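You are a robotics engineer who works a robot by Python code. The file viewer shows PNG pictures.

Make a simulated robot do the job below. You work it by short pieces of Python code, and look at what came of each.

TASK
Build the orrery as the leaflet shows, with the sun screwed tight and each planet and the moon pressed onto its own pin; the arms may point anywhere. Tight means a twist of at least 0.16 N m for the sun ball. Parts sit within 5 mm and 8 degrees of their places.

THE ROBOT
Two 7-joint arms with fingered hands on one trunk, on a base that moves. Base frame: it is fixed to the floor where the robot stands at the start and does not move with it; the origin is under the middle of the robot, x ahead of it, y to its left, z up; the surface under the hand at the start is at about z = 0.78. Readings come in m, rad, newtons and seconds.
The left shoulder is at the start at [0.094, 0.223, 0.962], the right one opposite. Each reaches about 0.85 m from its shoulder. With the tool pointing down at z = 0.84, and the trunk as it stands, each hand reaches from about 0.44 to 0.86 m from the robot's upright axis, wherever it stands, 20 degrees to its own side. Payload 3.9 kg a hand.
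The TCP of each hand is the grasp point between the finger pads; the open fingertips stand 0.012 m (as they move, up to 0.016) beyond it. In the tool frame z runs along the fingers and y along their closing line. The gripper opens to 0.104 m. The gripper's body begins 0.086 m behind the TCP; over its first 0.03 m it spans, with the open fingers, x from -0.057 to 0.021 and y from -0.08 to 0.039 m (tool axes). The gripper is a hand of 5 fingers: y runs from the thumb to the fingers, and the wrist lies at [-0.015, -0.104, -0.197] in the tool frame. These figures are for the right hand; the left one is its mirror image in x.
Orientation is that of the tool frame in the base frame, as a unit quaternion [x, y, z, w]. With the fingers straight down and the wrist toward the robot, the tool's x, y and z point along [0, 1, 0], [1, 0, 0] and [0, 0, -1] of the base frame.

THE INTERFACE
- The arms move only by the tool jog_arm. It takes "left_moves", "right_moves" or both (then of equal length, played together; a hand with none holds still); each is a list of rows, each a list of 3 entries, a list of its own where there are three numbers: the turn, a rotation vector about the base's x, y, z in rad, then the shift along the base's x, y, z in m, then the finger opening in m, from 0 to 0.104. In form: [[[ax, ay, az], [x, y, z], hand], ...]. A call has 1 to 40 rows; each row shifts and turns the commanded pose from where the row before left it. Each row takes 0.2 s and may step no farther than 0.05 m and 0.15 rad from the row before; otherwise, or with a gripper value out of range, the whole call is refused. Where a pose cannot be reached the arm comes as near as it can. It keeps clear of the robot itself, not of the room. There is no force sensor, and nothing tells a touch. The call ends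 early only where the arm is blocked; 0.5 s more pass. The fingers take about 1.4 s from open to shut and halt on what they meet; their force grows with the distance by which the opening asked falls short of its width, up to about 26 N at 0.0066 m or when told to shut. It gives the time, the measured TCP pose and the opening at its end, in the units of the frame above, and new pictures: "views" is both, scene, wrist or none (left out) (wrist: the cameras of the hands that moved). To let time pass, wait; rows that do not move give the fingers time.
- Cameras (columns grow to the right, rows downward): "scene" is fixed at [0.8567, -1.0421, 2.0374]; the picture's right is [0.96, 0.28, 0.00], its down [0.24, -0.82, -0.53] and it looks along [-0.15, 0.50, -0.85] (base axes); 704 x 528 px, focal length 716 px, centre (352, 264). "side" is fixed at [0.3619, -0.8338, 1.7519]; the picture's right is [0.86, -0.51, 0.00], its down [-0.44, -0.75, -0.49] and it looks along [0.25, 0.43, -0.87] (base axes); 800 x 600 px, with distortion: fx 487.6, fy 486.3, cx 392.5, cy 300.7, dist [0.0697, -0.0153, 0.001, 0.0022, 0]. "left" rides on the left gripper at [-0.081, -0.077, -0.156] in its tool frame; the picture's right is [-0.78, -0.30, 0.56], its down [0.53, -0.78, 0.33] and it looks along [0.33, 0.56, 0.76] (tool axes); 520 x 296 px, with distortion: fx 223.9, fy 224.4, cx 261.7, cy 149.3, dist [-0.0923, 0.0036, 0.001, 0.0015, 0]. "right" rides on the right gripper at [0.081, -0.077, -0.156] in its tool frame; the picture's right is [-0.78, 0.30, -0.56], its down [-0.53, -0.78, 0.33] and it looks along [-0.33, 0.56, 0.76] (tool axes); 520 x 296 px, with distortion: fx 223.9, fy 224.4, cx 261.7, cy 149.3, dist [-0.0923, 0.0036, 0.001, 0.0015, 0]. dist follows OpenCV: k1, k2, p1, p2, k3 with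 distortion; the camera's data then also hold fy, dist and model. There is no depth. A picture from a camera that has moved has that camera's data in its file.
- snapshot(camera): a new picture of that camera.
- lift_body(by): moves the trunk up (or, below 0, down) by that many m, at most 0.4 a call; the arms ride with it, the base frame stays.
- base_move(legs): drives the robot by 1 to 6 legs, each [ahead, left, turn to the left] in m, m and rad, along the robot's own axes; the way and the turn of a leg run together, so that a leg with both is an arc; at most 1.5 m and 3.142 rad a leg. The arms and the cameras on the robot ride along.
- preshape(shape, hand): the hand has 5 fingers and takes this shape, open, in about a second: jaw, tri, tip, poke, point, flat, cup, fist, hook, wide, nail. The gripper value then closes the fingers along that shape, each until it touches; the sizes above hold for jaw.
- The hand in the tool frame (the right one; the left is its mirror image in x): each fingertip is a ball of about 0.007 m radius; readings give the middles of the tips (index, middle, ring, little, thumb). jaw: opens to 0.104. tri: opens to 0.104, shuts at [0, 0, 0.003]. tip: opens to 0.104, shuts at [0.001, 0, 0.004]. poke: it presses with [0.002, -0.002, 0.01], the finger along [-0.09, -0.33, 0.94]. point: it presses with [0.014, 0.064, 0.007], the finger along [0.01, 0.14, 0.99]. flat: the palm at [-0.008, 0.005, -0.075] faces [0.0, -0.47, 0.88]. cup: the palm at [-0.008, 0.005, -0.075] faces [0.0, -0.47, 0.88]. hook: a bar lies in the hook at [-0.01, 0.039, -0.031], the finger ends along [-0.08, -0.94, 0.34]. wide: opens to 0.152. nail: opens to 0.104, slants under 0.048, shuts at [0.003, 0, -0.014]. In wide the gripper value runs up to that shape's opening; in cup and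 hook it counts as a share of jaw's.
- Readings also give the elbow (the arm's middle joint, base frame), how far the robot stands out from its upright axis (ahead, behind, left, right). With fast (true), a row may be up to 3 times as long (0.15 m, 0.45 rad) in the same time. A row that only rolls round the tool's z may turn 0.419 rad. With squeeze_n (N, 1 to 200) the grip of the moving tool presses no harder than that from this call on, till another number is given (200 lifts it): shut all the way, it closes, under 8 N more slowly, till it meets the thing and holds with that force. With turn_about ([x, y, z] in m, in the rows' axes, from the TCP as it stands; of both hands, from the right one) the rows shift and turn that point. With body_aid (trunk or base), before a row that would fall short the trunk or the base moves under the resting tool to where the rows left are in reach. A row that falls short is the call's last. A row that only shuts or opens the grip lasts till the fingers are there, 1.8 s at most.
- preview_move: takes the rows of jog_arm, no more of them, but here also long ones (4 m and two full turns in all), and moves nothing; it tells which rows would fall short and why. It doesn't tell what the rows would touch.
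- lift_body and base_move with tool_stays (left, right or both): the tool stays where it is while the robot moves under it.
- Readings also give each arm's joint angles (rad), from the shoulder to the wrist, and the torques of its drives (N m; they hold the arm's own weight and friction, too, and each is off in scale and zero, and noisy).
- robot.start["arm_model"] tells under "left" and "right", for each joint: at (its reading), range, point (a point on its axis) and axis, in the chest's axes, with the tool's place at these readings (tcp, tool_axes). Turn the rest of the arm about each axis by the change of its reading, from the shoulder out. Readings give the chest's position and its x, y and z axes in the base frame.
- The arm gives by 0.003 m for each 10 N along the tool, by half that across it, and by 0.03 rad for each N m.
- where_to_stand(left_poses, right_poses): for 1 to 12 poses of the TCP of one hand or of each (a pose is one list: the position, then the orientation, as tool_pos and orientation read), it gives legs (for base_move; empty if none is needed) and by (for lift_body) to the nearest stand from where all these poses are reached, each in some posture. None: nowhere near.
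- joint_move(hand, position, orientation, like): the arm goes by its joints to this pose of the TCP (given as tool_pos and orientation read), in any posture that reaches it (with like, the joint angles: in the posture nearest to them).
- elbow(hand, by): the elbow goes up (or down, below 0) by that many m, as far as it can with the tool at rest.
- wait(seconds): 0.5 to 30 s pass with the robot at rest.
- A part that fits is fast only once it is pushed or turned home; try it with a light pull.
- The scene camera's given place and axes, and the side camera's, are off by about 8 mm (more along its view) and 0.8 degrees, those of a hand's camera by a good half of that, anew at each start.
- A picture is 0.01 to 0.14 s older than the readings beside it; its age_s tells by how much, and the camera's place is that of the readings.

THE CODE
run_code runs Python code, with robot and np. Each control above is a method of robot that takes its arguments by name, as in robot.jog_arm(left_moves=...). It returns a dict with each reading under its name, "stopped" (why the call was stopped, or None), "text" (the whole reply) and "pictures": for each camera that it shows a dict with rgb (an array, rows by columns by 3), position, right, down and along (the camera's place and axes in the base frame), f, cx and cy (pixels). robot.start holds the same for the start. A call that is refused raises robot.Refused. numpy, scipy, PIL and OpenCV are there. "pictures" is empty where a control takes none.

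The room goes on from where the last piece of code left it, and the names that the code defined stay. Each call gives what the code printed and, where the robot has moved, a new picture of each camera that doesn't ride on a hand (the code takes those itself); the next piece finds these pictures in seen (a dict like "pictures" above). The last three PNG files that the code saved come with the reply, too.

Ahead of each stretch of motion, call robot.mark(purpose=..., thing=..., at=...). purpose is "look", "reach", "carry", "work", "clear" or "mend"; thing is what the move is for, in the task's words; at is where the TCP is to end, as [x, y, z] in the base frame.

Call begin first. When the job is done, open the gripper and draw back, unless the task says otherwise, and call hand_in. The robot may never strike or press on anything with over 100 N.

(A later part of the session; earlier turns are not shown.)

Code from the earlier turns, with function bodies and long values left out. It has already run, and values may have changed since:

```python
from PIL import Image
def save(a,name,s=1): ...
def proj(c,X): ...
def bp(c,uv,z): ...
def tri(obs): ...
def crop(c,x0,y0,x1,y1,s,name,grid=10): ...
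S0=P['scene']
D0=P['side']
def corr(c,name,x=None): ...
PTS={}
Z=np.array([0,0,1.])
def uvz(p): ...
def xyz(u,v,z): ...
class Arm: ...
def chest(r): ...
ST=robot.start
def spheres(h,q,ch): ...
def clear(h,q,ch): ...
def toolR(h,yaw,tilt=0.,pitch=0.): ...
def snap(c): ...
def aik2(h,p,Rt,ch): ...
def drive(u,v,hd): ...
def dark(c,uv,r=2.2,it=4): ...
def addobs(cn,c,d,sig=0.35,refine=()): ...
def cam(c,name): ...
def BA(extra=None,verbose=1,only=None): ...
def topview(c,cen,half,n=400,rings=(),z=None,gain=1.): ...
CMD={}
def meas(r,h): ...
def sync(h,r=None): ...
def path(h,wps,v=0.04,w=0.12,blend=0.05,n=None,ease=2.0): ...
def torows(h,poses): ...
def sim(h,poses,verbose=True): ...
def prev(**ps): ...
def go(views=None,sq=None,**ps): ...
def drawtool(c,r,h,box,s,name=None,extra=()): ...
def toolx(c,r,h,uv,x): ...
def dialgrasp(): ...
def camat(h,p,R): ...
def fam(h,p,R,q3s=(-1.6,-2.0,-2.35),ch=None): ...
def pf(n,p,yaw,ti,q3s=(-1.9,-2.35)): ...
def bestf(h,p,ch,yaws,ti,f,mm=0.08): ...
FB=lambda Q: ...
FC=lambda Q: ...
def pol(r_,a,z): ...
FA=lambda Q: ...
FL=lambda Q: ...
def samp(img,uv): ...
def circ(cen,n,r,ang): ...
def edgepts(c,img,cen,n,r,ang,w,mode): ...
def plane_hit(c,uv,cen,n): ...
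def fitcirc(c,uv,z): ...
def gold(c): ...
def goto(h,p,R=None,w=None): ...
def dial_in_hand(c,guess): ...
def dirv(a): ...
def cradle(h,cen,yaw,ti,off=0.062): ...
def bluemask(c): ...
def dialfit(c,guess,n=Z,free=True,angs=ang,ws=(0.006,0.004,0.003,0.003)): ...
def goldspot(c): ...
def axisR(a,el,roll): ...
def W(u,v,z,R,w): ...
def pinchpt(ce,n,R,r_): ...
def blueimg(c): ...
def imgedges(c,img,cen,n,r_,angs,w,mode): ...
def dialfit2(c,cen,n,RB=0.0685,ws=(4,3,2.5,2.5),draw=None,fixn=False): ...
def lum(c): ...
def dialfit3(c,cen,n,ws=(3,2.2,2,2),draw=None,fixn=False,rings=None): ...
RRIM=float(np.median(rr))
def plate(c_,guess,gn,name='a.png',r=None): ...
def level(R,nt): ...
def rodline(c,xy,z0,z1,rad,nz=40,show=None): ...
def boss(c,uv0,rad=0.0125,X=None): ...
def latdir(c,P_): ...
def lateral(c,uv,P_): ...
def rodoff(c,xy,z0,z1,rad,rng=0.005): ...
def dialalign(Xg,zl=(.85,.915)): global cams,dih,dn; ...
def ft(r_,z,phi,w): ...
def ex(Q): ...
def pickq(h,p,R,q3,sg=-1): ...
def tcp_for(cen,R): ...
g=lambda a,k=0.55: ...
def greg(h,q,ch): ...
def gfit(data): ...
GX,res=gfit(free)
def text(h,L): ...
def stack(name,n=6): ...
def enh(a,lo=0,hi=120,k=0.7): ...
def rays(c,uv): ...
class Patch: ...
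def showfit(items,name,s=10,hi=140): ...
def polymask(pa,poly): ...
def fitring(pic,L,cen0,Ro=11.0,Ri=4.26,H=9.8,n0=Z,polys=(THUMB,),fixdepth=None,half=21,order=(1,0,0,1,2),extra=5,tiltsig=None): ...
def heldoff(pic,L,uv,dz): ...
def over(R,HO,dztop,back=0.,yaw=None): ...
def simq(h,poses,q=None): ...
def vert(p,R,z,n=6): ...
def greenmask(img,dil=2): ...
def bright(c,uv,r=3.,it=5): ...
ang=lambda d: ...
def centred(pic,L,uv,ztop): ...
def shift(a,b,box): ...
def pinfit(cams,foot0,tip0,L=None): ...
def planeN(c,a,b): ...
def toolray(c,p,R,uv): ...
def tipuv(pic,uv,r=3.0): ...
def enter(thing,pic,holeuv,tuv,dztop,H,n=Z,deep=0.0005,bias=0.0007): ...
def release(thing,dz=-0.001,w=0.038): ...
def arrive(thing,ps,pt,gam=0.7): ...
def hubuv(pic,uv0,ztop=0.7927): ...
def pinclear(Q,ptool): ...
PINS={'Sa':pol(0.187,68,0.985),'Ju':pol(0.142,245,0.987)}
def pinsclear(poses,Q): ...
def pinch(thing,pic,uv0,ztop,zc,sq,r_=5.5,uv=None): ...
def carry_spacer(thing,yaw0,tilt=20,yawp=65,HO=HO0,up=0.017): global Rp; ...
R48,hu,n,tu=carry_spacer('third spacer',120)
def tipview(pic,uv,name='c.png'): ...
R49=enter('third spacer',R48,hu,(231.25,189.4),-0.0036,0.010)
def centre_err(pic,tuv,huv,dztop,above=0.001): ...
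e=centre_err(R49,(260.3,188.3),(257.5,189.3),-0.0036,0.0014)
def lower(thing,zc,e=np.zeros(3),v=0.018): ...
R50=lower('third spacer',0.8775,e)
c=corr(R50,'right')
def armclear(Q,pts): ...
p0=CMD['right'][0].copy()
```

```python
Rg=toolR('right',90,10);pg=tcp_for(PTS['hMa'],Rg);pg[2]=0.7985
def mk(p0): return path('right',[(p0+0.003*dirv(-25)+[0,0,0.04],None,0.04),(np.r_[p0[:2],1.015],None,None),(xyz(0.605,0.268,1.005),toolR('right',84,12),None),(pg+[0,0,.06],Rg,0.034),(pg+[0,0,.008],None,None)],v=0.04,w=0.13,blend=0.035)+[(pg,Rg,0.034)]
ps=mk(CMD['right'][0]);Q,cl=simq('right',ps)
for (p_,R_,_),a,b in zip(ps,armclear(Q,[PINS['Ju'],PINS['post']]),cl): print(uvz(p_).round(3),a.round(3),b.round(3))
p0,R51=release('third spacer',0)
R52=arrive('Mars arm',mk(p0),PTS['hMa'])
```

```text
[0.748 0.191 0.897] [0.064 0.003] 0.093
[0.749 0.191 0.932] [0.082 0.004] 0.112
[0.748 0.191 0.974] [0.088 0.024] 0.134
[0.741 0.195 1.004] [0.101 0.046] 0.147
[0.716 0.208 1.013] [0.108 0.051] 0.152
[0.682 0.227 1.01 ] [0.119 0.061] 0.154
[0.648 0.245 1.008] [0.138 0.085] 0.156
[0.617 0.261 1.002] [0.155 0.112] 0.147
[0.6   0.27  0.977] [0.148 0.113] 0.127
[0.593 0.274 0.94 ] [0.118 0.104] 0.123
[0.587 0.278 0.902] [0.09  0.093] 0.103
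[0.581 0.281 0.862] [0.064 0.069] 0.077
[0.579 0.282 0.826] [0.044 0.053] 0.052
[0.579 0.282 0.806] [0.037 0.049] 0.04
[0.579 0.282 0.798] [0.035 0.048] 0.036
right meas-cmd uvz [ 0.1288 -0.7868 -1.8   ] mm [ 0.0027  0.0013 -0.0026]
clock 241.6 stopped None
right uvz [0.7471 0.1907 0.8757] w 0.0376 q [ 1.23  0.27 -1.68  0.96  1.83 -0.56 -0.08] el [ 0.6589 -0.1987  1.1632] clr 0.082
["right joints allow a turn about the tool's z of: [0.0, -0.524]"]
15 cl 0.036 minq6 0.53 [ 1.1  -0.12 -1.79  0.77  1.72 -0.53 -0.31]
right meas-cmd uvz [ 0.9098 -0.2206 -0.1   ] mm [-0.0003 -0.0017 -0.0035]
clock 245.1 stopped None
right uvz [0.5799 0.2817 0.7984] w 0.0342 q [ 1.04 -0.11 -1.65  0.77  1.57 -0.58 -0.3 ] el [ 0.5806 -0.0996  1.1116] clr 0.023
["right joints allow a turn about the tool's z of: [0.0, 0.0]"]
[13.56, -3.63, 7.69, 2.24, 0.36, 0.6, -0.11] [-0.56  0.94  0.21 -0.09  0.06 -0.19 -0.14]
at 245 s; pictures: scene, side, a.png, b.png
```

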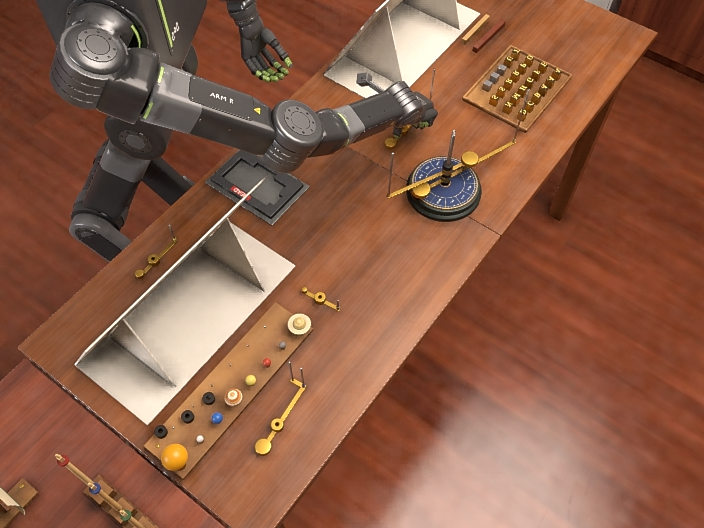

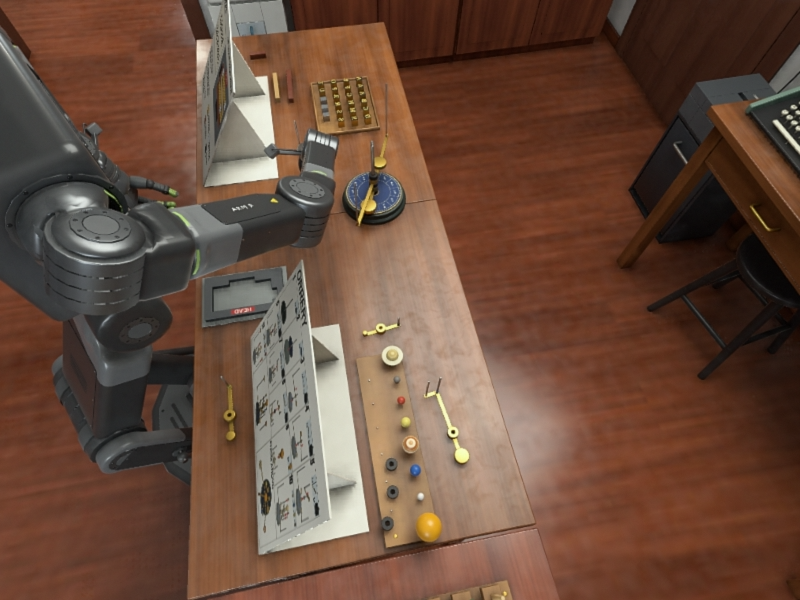

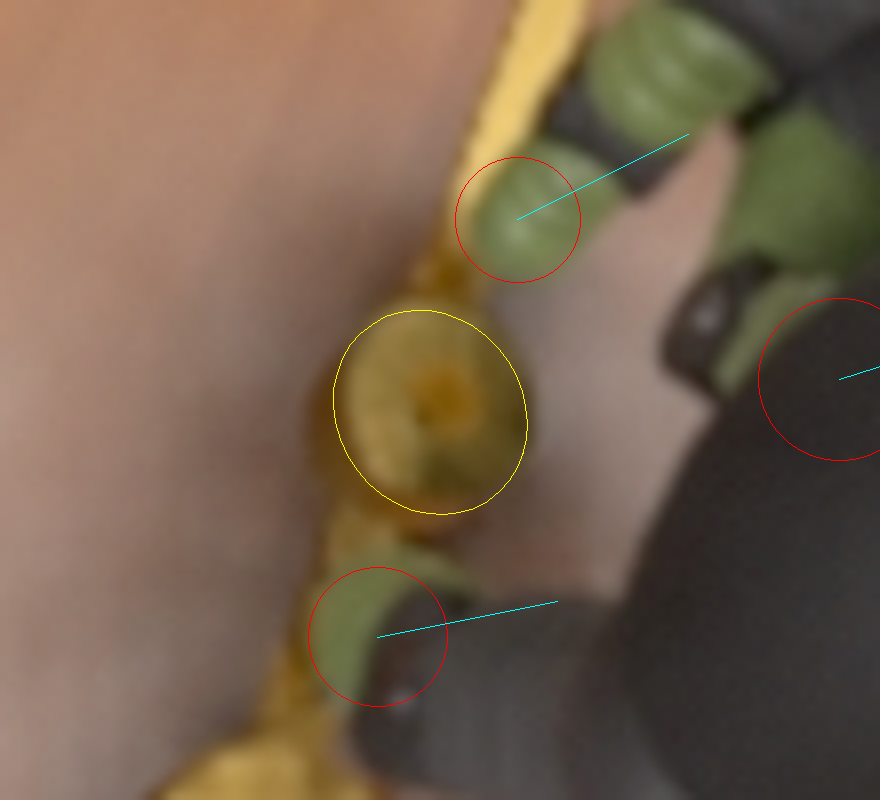

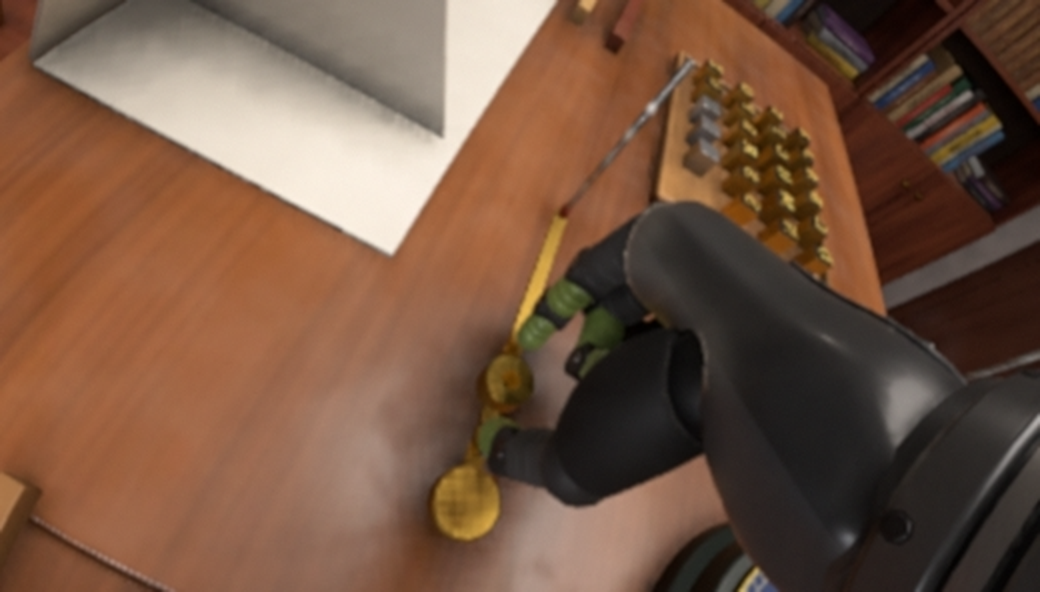

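```python
uv,it=hubuv(R52,(255.0,189.8));showfit([it],'c.png',hi=160)
c=corr(R52,'right');print('bar',ang(bp(c,(281,106),0.7823)-bp(c,uv,0.7927)))
R53=pinch('Mars arm',R52,(255.0,189.8),0.7927,0.7950,9,uv=uv)
def lift(thing,dz=0.012):
    p1=CMD['right'][0].copy();Rc=CMD['right'][1];robot.mark(purpose='carry',thing=thing,at=(p1+[0,0,dz]).tolist())
    r=go(right=[(p1+[0,0,dz*k],Rc,0.0) for k in(.25,.6,1)],views='wrist');print(ST['right_fingertips'],(text('right',ST)-res[-1]).round(2));return r['pictures']['right']
R54=lift('Mars arm')
save(np.hstack([np.array(crop(enh(x['rgb'].astype(float),0,160),225,150,290,230,7,None)) for x in (R52,R53,R54)]),'a.png')
save(np.vstack([R53['rgb'],R54['rgb']]),'b.png',2)
```

```text
top [0.5789 0.2827 0.7926] tool [-0.06  1.    5.84] tilt deg uv [ 0. -0.] n tool [ 0.172 -0.    -0.985] px [254.96 189.99] rms 6.59
bar 90.25395289113597
[254.9563 189.9876]
[-0.9281 -0.6666  0.    ]
right meas-cmd uvz [ 0.9757 -0.4005 -0.1   ] mm [-0.0007  0.0002 -0.0034]
clock 246.4 stopped None
right uvz [0.579  0.2809 0.7949] w 0.019 q [ 1.03 -0.11 -1.65  0.77  1.57 -0.58 -0.3 ] el [ 0.5824 -0.1008  1.1099] clr 0.021
["right joints allow a turn about the tool's z of: [0.0, 0.0]"]
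[[-0.0001, 0.0177, 0.0043], [-0.0089, -0.0041, -0.0463], [-0.025, -0.0072, -0.0547], [-0.0364, -0.0083, -0.0616], [0.0, -0.0175, 0.0029]] [-0.19  1.73 -1.   -0.06 -0.25 -0.17 -0.11]
right meas-cmd uvz [ 1.5658 -1.1433 -1.5   ] mm [-0.0026 -0.0001 -0.0033]
clock 247.5 stopped None
right uvz [0.5796 0.2802 0.8055] w 0.0191 q [ 1.05 -0.09 -1.66  0.82  1.55 -0.59 -0.25] el [ 0.5849 -0.104   1.1152] clr 0.025
["right joints allow a turn about the tool's z of: [0.0, 0.0]"]
[[-0.0002, 0.015, 0.0034], [-0.0081, -0.0026, -0.0565], [-0.0242, -0.0059, -0.0632], [-0.0362, -0.0068, -0.0686], [-0.0003, -0.0172, 0.0027]] [-0.3   0.68  0.62 -0.03  0.21 -0.12 -0.13]
at 248 s; pictures: scene, side, c.png, a.png, b.png
```

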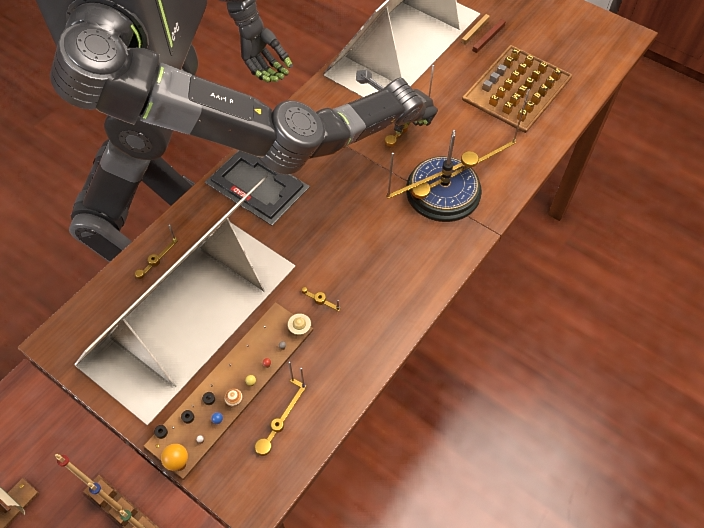

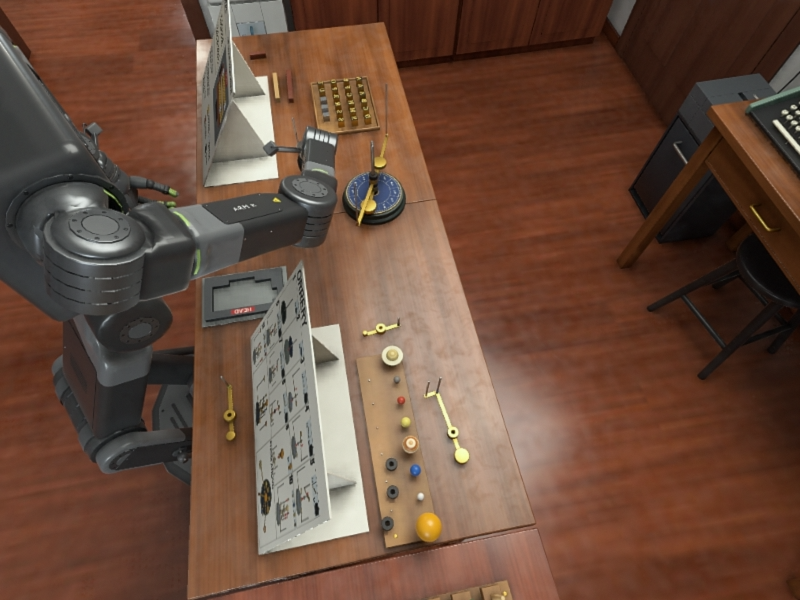

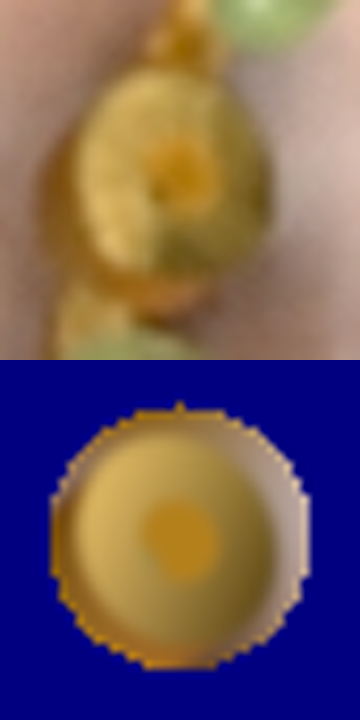

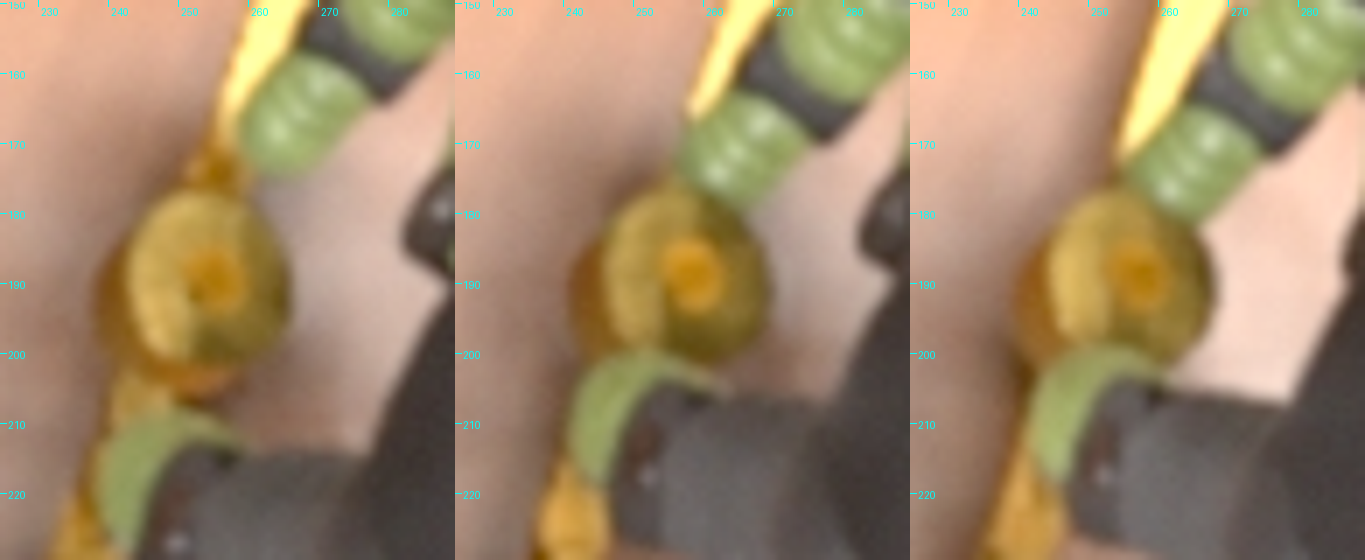

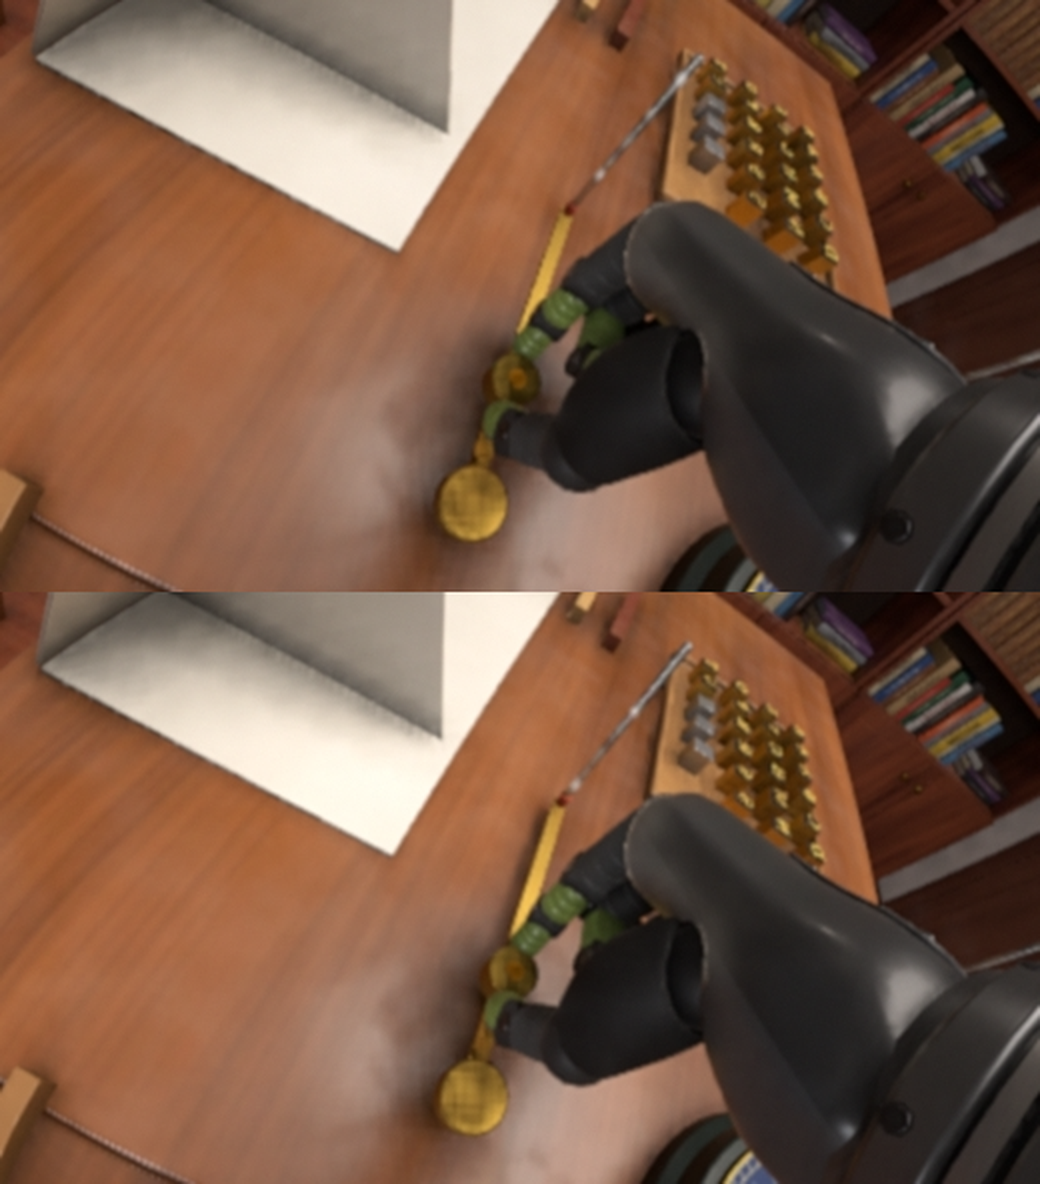

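```python
HO=heldoff(R54,ST,(257.2,188.6),-0.002);print(HO)
for yw in (85,90,95):
    Rp=toolR('right',yw,10);pa_=over(Rp,HO,0.023,-0.022)-0.010*dirv(yw)
    ps=path('right',[(CMD['right'][0]+xyz(0.003,0,0.13),None,None),(xyz(0.62,0.255,1.012),None,None),(pa_,Rp,None)],v=0.028,w=0.085,blend=0.08,ease=4)
    pe=over(Rp,HO,0.0);down=[(np.r_[pe[:2],z],toolR('right',yw,t),0) for z,t in((0.98,10),(0.95,12),(0.92,16),(0.89,18))]
    Q,cl=simq('right',ps+down);print(yw,len(ps),cl.min().round(3),Q[len(ps)-1].round(2),Q[-1].round(2),armclear(Q,[PINS['Ju']]).min().round(3),armclear(Q[:len(ps)],[PINS['post']]).min().round(3),proj(camat('right',pa_,Rp),PTS['ptop']))
```

```text
[0.0015 0.0017 0.0023]
85 16 0.027 [ 1.38  0.35 -1.51  1.2   1.71 -0.89 -0.21] [ 1.18  0.12 -1.39  0.61  1.91 -0.95 -0.69] 0.038 0.042 [[272.3391 193.8475]]
90 16 0.027 [ 1.37  0.33 -1.48  1.14  1.77 -0.94 -0.36] [ 1.19  0.04 -1.36  0.44  1.96 -1.05 -0.87] 0.038 0.042 [[272.3391 193.8475]]
95 16 0.027 [ 1.36  0.31 -1.45  1.08  1.82 -1.   -0.5 ] [ 1.22 -0.09 -1.33  0.16  2.   -1.17 -1.08] 0.038 0.042 [[272.3391 193.8475]]
at 248 s; pictures: none, as the robot has not moved
```

```python
yw=87;Rp=toolR('right',yw,10);pa_=over(Rp,HO,0.023,-0.023)-0.011*dirv(yw)
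ps=path('right',[(CMD['right'][0]+xyz(0.003,0,0.13),None,None),(xyz(0.62,0.255,1.012),None,None),(pa_,Rp,None)],v=0.028,w=0.085,blend=0.08,ease=4)
robot.mark(purpose='carry',thing='Mars arm',at=pa_.tolist())
r=go(right=ps,views='wrist')
R55=r['pictures']['right'];c=corr(R55,'right')
print(proj(c,[PTS['ptop'],PTS['dialc']]),ST['right_fingertips'])
crop(enh(R55['rgb'].astype(float),0,255),220,150,310,240,10,'a.png')
save(R55['rgb'],'b.png',2)
Sa,Da=seen['scene'],seen['side']
```

```text
right meas-cmd uvz [ 1.1126 -0.2052 -1.2954] mm [-0.0012  0.0011 -0.0022]
clock 251.3 stopped None
right uvz [0.7264 0.1824 0.9999] w 0.0152 q [ 1.36  0.34 -1.48  1.18  1.7  -0.92 -0.25] el [ 0.6747 -0.2116  1.2129] clr 0.125
["right joints allow a turn about the tool's z of: [2.443, -0.698]"]
[[271.4502 196.0349]
 [223.9693 222.9513]] [[0.0015, 0.0139, 0.0035], [-0.0086, -0.002, -0.0589], [-0.0263, -0.0051, -0.0648], [-0.0369, -0.005, -0.0695], [0.0015, -0.0149, 0.0027]]
at 251 s; pictures: scene, side, a.png, b.png
```

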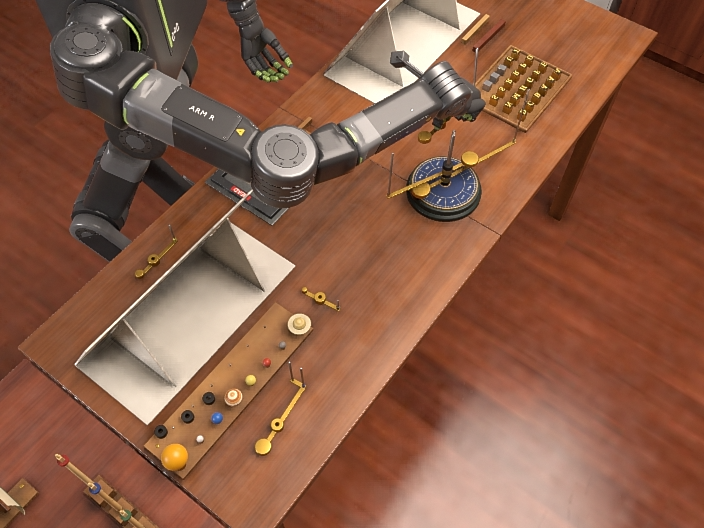

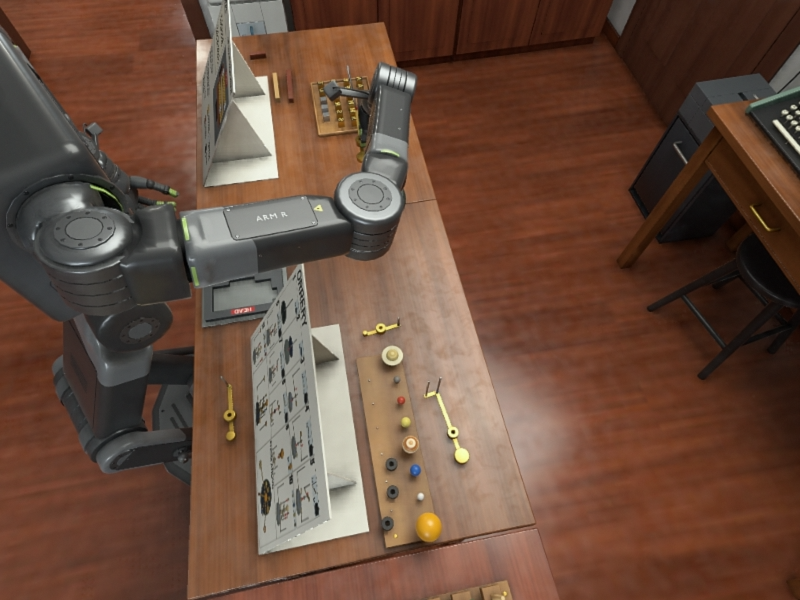

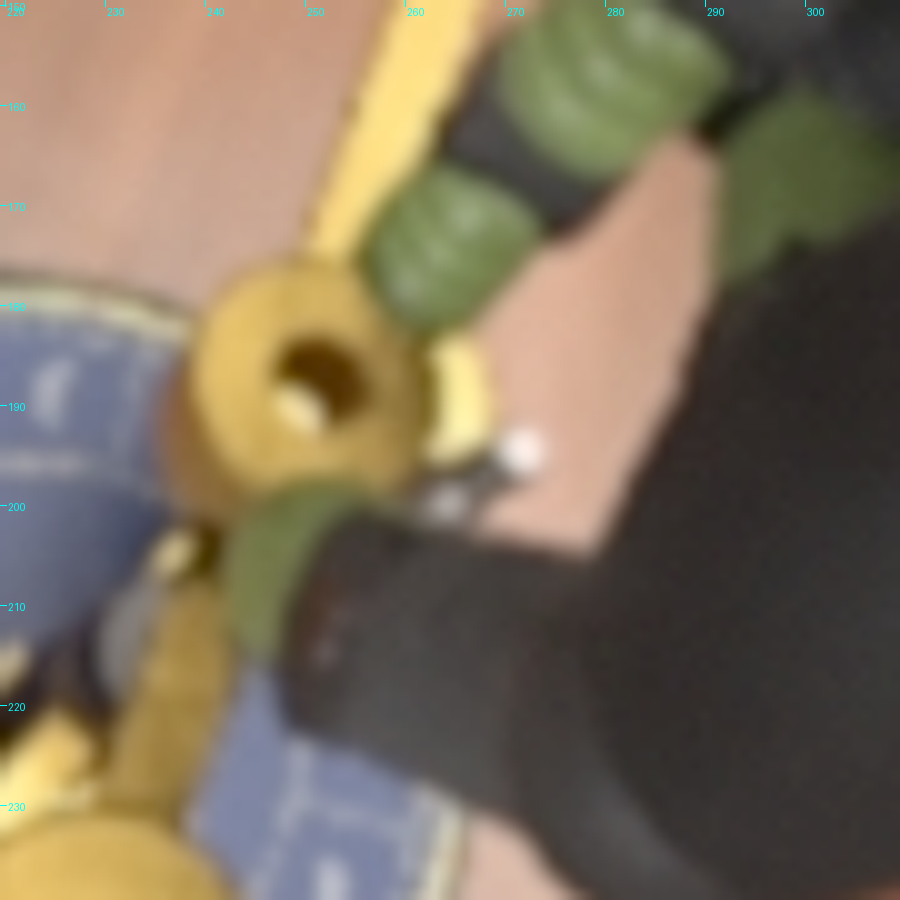

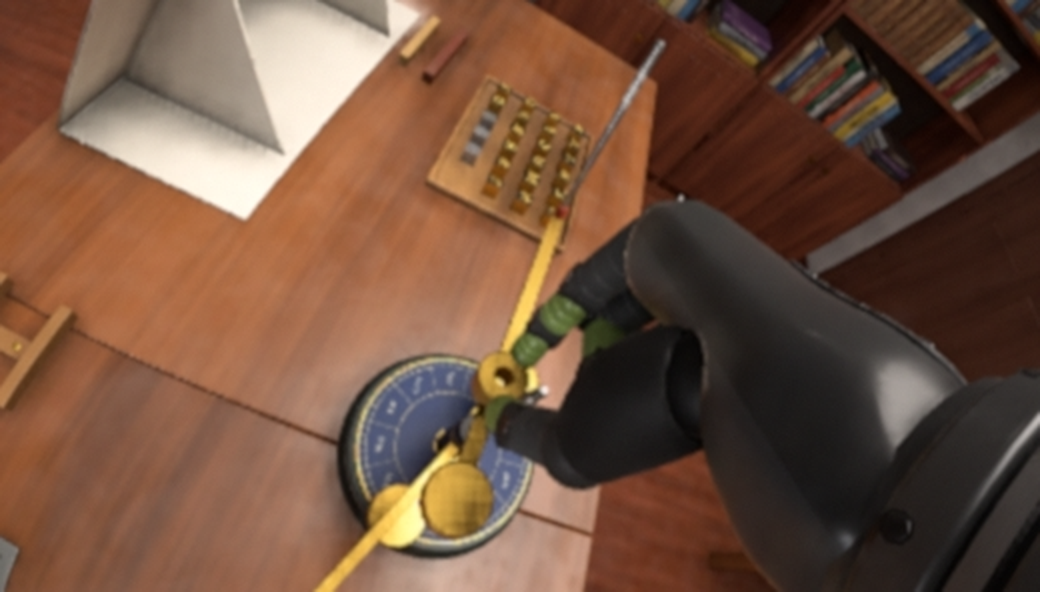

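```python
R56=snap('right');print(shift(R55,R56,(242,180,260,196)))
p,R=meas(ST,'right');c=corr(R56,'right')
HP2=([(240,207),(242,199),(251,195),(258,197),(264,199),(280,203),(300,240),(240,240)],[(253,177),(256,168),(263,160),(280,166),(272,200),(262,200),(261,185),(256,181)],[(248,176),(254,160),(264,160),(256,176)])
ce,n,it=fitring(R56,ST,bp(c,(251.5,187.8),p[2]-0.002),H=15,polys=HP2,fixdepth=50);showfit([it],'a.png',hi=255)
print(tipuv(R56,(271.6,194.5)))
i1=crop(Sa,455,35,495,105,10,None,grid=5);i2=crop(Da,330,55,370,125,10,None,grid=5);i3=crop(R56['rgb'],275,10,345,115,7,None,grid=5)
im=Image.new('RGB',(1290,740));im.paste(i1,(0,0));im.paste(i2,(400,0));im.paste(i3,(800,0));im.save('b.png')
```

```text
[-0.0058 -0.0074]
top [0.7207 0.1863 0.9933] tool [4.67 3.5  7.49] tilt deg uv [-7.3 -2. ] n tool [ 0.296 -0.042 -0.954] px [251.71 187.78] rms 9.67
[272.1367 194.3864]
at 251 s; pictures: a.png, b.png
```

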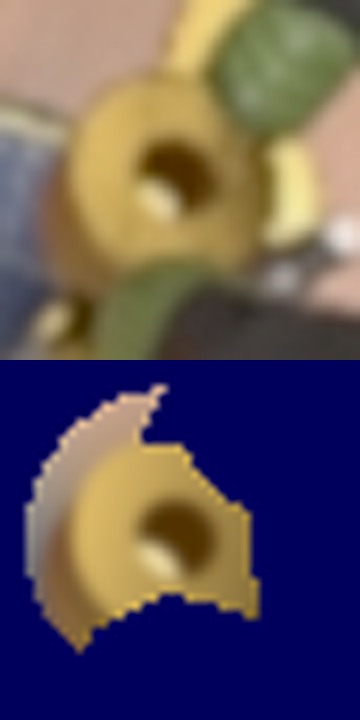

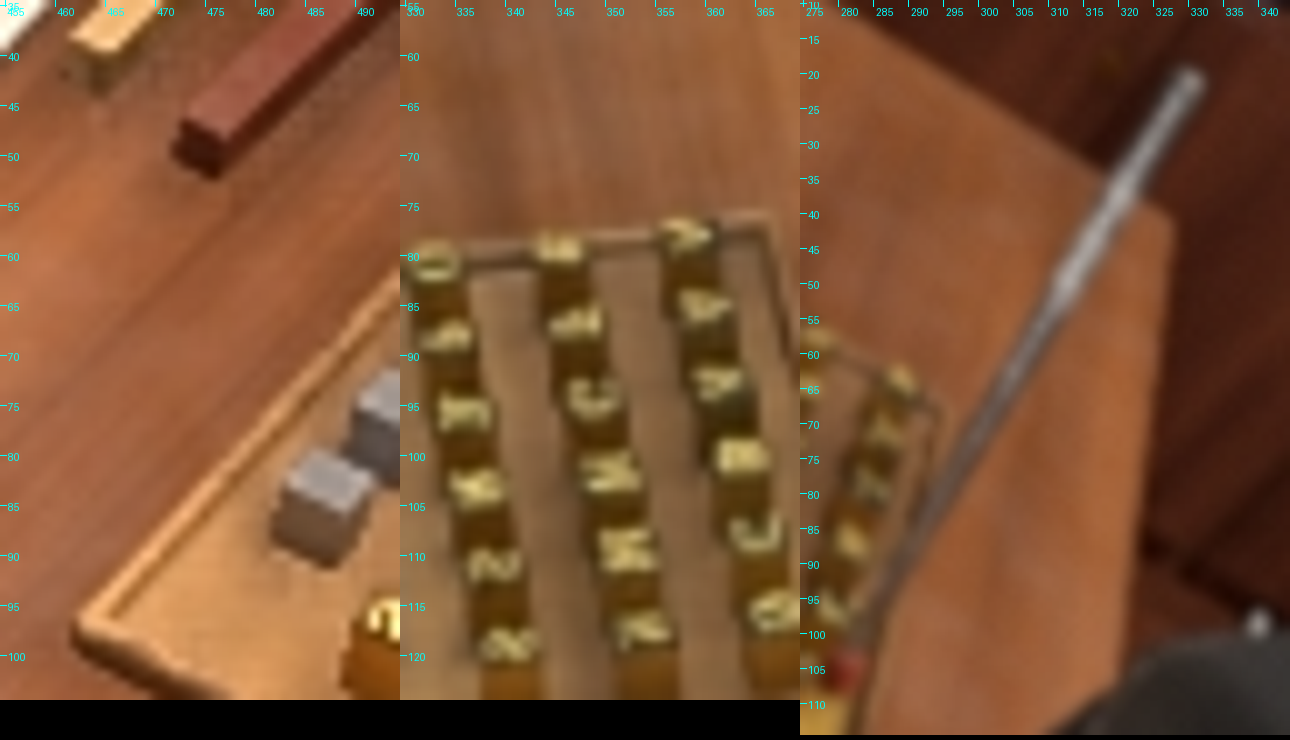

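```python
Sa,Da=snap('scene'),snap('side');cs_,cd_=corr(Sa,'scene'),corr(Da,'side')
i1=crop(Sa,455,35,495,105,10,None,grid=5);i2=crop(Da,330,55,370,125,10,None,grid=5)
save(np.hstack([np.array(i1),np.array(i2)]),'b.png')
crop(Sa,415,105,475,150,14,'a.png',grid=5)
```

```text
at 251 s; pictures: b.png, a.png
```

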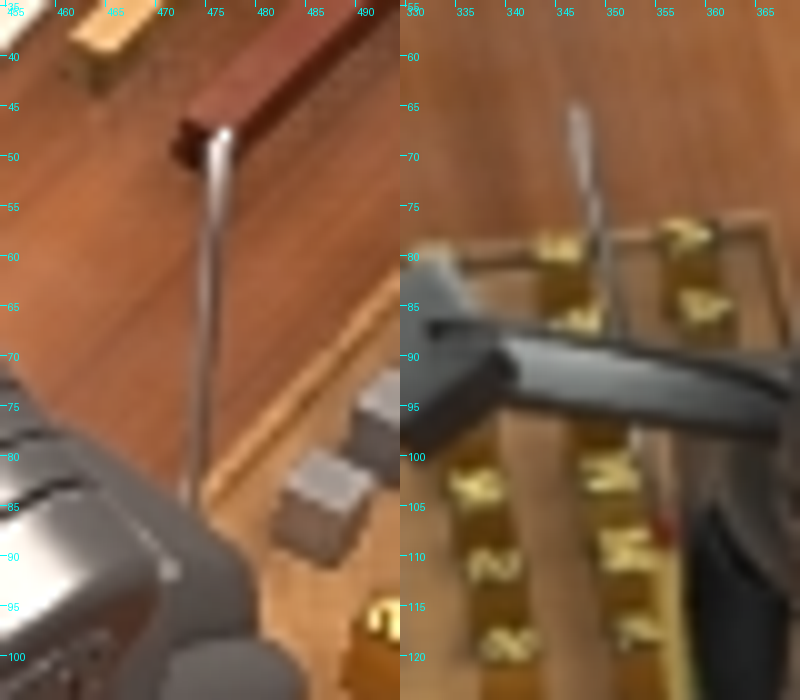

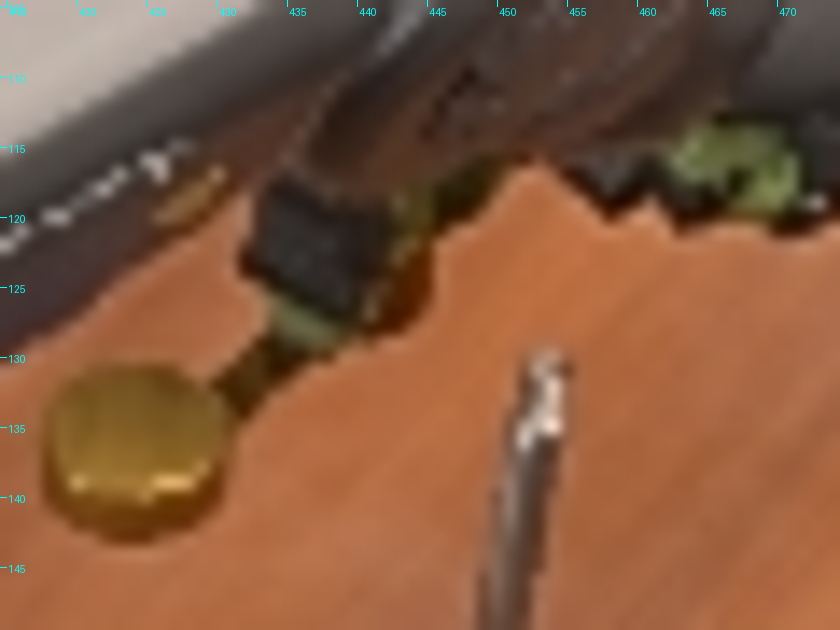

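```python
c=corr(R56,'right')
t_=tri([(cs_,(476.7,47.8)),(cd_,(346.9,65.3)),(c,(330.2,21.2))]);f_=tri([(cd_,(356,107.5)),(c,(280.7,105.5))])
print(uvz(t_[0]),t_[1:],uvz(f_[0]),f_[1:]);d=t_[0]-f_[0];print(np.linalg.norm(d),np.degrees(uvz(d)[:2]/np.linalg.norm(d)))
Ns=np.array([planeN(cs_,(476.7,47.8),(473.7,83)),planeN(cd_,(346.9,65.3),(356,107.5)),planeN(c,(330.2,21.2),(280.7,105.5))])
nn=np.linalg.svd(Ns)[2][-1];nn*=np.sign(nn[2]);print('by planes',np.degrees(uvz(nn)[:2]),Ns@nn)
w_=tri([(cs_,(424.2,135.3)),(c,(228.7,249.3))]);print('cw top',uvz(w_[0]),w_[1:])
c5=corr(R52,'right');print('rest: cw',uvz(tri([(corr(S0,'scene'),(390.2,142.3)),(c5,(232.7,252.3))])[0]),'foot',uvz(tri([(corr(D0,'side'),(299.3,148.8)),(c5,(281.3,105.5))])[0]),uvz(PTS['tMa']))
```

```text
[0.7143 0.2948 1.0929] ([array([-0.4, -0.2]), array([ 0.1, -0.8]), array([-0.7,  2.1])],) [0.7285 0.3025 0.9809] ([array([ 0.3, -0.7]), array([-1.2,  0.7])],)
0.11315491893317413 [-7.1929 -3.9034]
by planes [-6.7642  2.5374] [ 0.001  -0.0037  0.0028]
cw top [0.7162 0.1329 0.9953] ([array([ 0.4, -0.1]), array([-0.9,  0.5])],)
rest: cw [0.5788 0.2305 0.7908] foot [0.5756 0.3883 0.7965] [0.578  0.3936 0.8883]
at 251 s; pictures: none, as the robot has not moved
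```

```python
nn=np.array(xyz(-np.sin(np.radians(7.1)),-np.sin(np.radians(0.5)),1));nn/=np.linalg.norm(nn)
p,R=meas(ST,'right');T=bp(c,(271.8,194.45),0.9762);top=bp(c,(251.65,187.8),0.9968);bot=top-0.015*nn;aim=bot*.85+top*.15
dxy=(T-aim)*[1,1,0]+0.0005*dirv(87)-0.0002*dirv(177);d2=(aim-top)*[1,1,0];print(uvz(T),uvz(top),uvz(dxy)*1000,uvz(d2)*1000)
p0=CMD['right'][0].copy()
ps=[(p0+dxy*k+d2*j+[0,0,z],Rp,0) for k,j,z in((.45,0,0),(.88,0,0),(1,0,-.001),(1,0,-.003),(1,0,-.007),(1,.25,-.0115),(1,.6,-.016))]
robot.mark(purpose='carry',thing='Mars arm',at=ps[-1][0].tolist())
r=go(right=ps,views='wrist')
R57=r['pictures']['right'];print(ST['right_fingertips'],ST['right_joint torques'])
i1=crop(R56['rgb'],225,160,285,240,10,None);i2=crop(R57['rgb'],225,160,285,240,10,None)
save(np.hstack([np.array(i1),np.array(i2)]),'a.png');save(R57['rgb'],'b.png',2)
```

```text
[0.747  0.1959 0.9762] [0.7197 0.1847 0.9968] [26.0277 11.5796  0.    ] [ 1.5639  0.1104 -0.    ]
right meas-cmd uvz [-0.1043 -0.4417 -1.2954] mm [-0.0012  0.0011 -0.0022]
clock 253.1 stopped None
right uvz [0.7522 0.1939 0.9839] w 0.0152 q [ 1.33  0.25 -1.43  0.97  1.74 -0.95 -0.4 ] el [ 0.6656 -0.1855  1.2028] clr 0.114
["right joints allow a turn about the tool's z of: [2.094, -0.524]"]
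[[0.0015, 0.0139, 0.0035], [-0.0086, -0.002, -0.0589], [-0.0263, -0.0051, -0.0648], [-0.0369, -0.005, -0.0695], [0.0015, -0.0149, 0.0027]] [16.53, -1.04, 10.16, 1.58, 0.61, 0.75, -0.09]
at 253 s; pictures: scene, side, a.png, b.png
```

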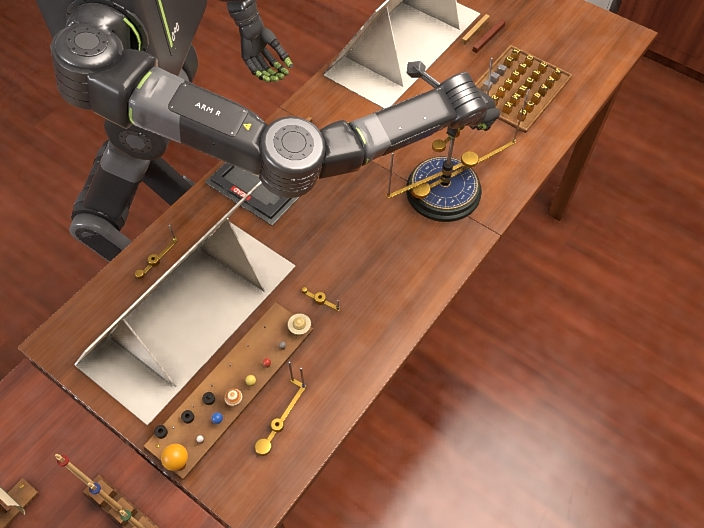

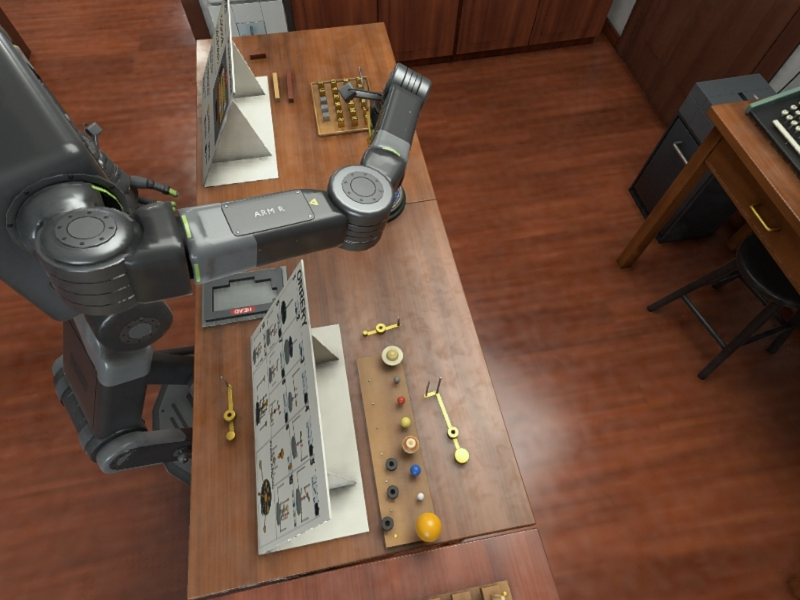

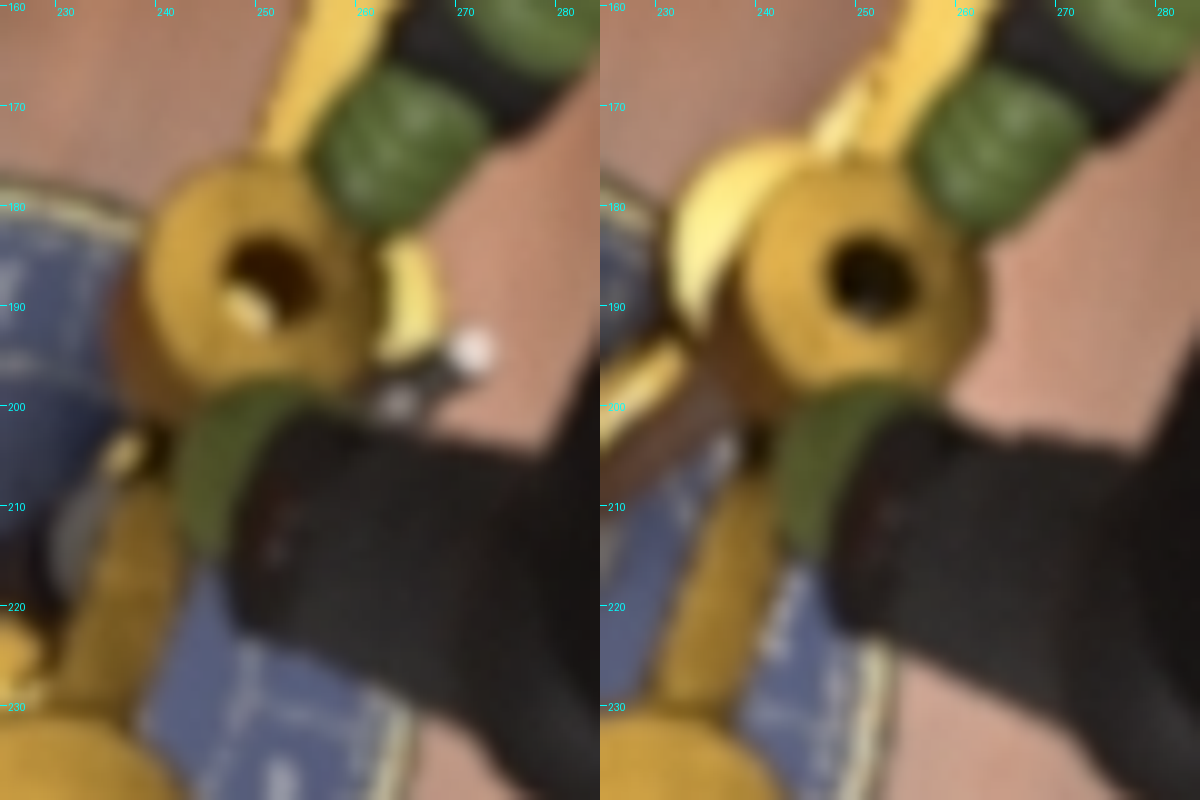

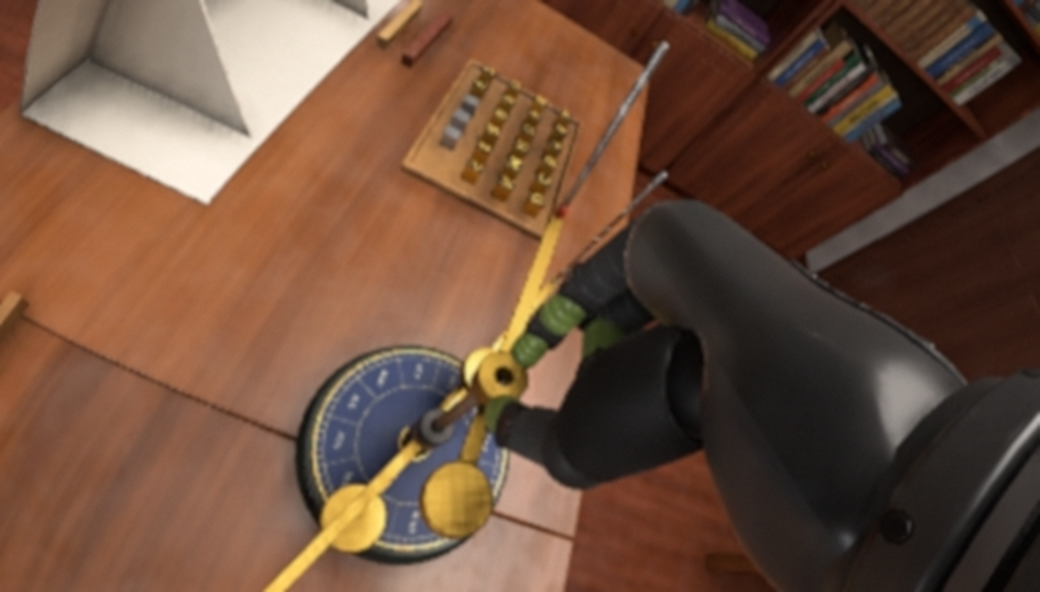

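```python
p0=CMD['right'][0]+d2*0.4+0.0005*dirv(-3);piv=np.array([0.0005,0,0.003])
def tiltpose(p,R0,R1): return p+R0@piv-R1@piv
ps=[]
for z,t in ((-.003,10),(-.007,10),(-.012,10),(-.018,10),(-.026,10.5),(-.038,12),(-.052,14),(-.066,16),(-.078,17),(-.088,17)):
    R1=toolR('right',87,t);ps.append((tiltpose(p0+[0,0,z],Rp,R1),R1,0))
ps.append((np.r_[ps[-1][0][:2],0.8925],R1,0));print([round(x[0][2],4) for x in ps])
Q,cl=simq('right',ps);print(cl.min(),Q[-1].round(2))
robot.mark(purpose='carry',thing='Mars arm',at=ps[-1][0].tolist())
r=go(right=ps[:5],views='wrist')
R58=r['pictures']['right'];print(ST['right_fingertips'],ST['right_joint torques'])
i1=crop(R57['rgb'],225,160,285,240,10,None);i2=crop(R58['rgb'],225,160,285,240,10,None)
save(np.hstack([np.array(i1),np.array(i2)]),'a.png');save(R58['rgb'],'b.png',2)
```

```text
[0.9822, 0.9782, 0.9732, 0.9672, 0.9592, 0.9472, 0.9331, 0.9191, 0.9071, 0.8971, 0.8925]
0.06518490512922599 [ 1.18  0.06 -1.33  0.51  1.88 -1.   -0.77]
right meas-cmd uvz [ 1.0956 -0.7726 -0.9865] mm [-0.0015  0.0046 -0.0025]
clock 254.5 stopped None
right uvz [0.7545 0.1935 0.9582] w 0.0148 q [ 1.28  0.23 -1.41  0.91  1.74 -0.94 -0.47] el [ 0.6629 -0.1791  1.1861] clr 0.100
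["right joints allow a turn about the tool's z of: [2.094, -0.349]"]
[[0.0015, 0.0129, 0.0036], [-0.0086, -0.002, -0.0589], [-0.0263, -0.0051, -0.0648], [-0.0369, -0.005, -0.0695], [0.0023, -0.0151, 0.0028]] [16.61, -0.43, 9.49, 2.02, 0.44, 0.81, -0.13]
at 254 s; pictures: scene, side, a.png, b.png
```

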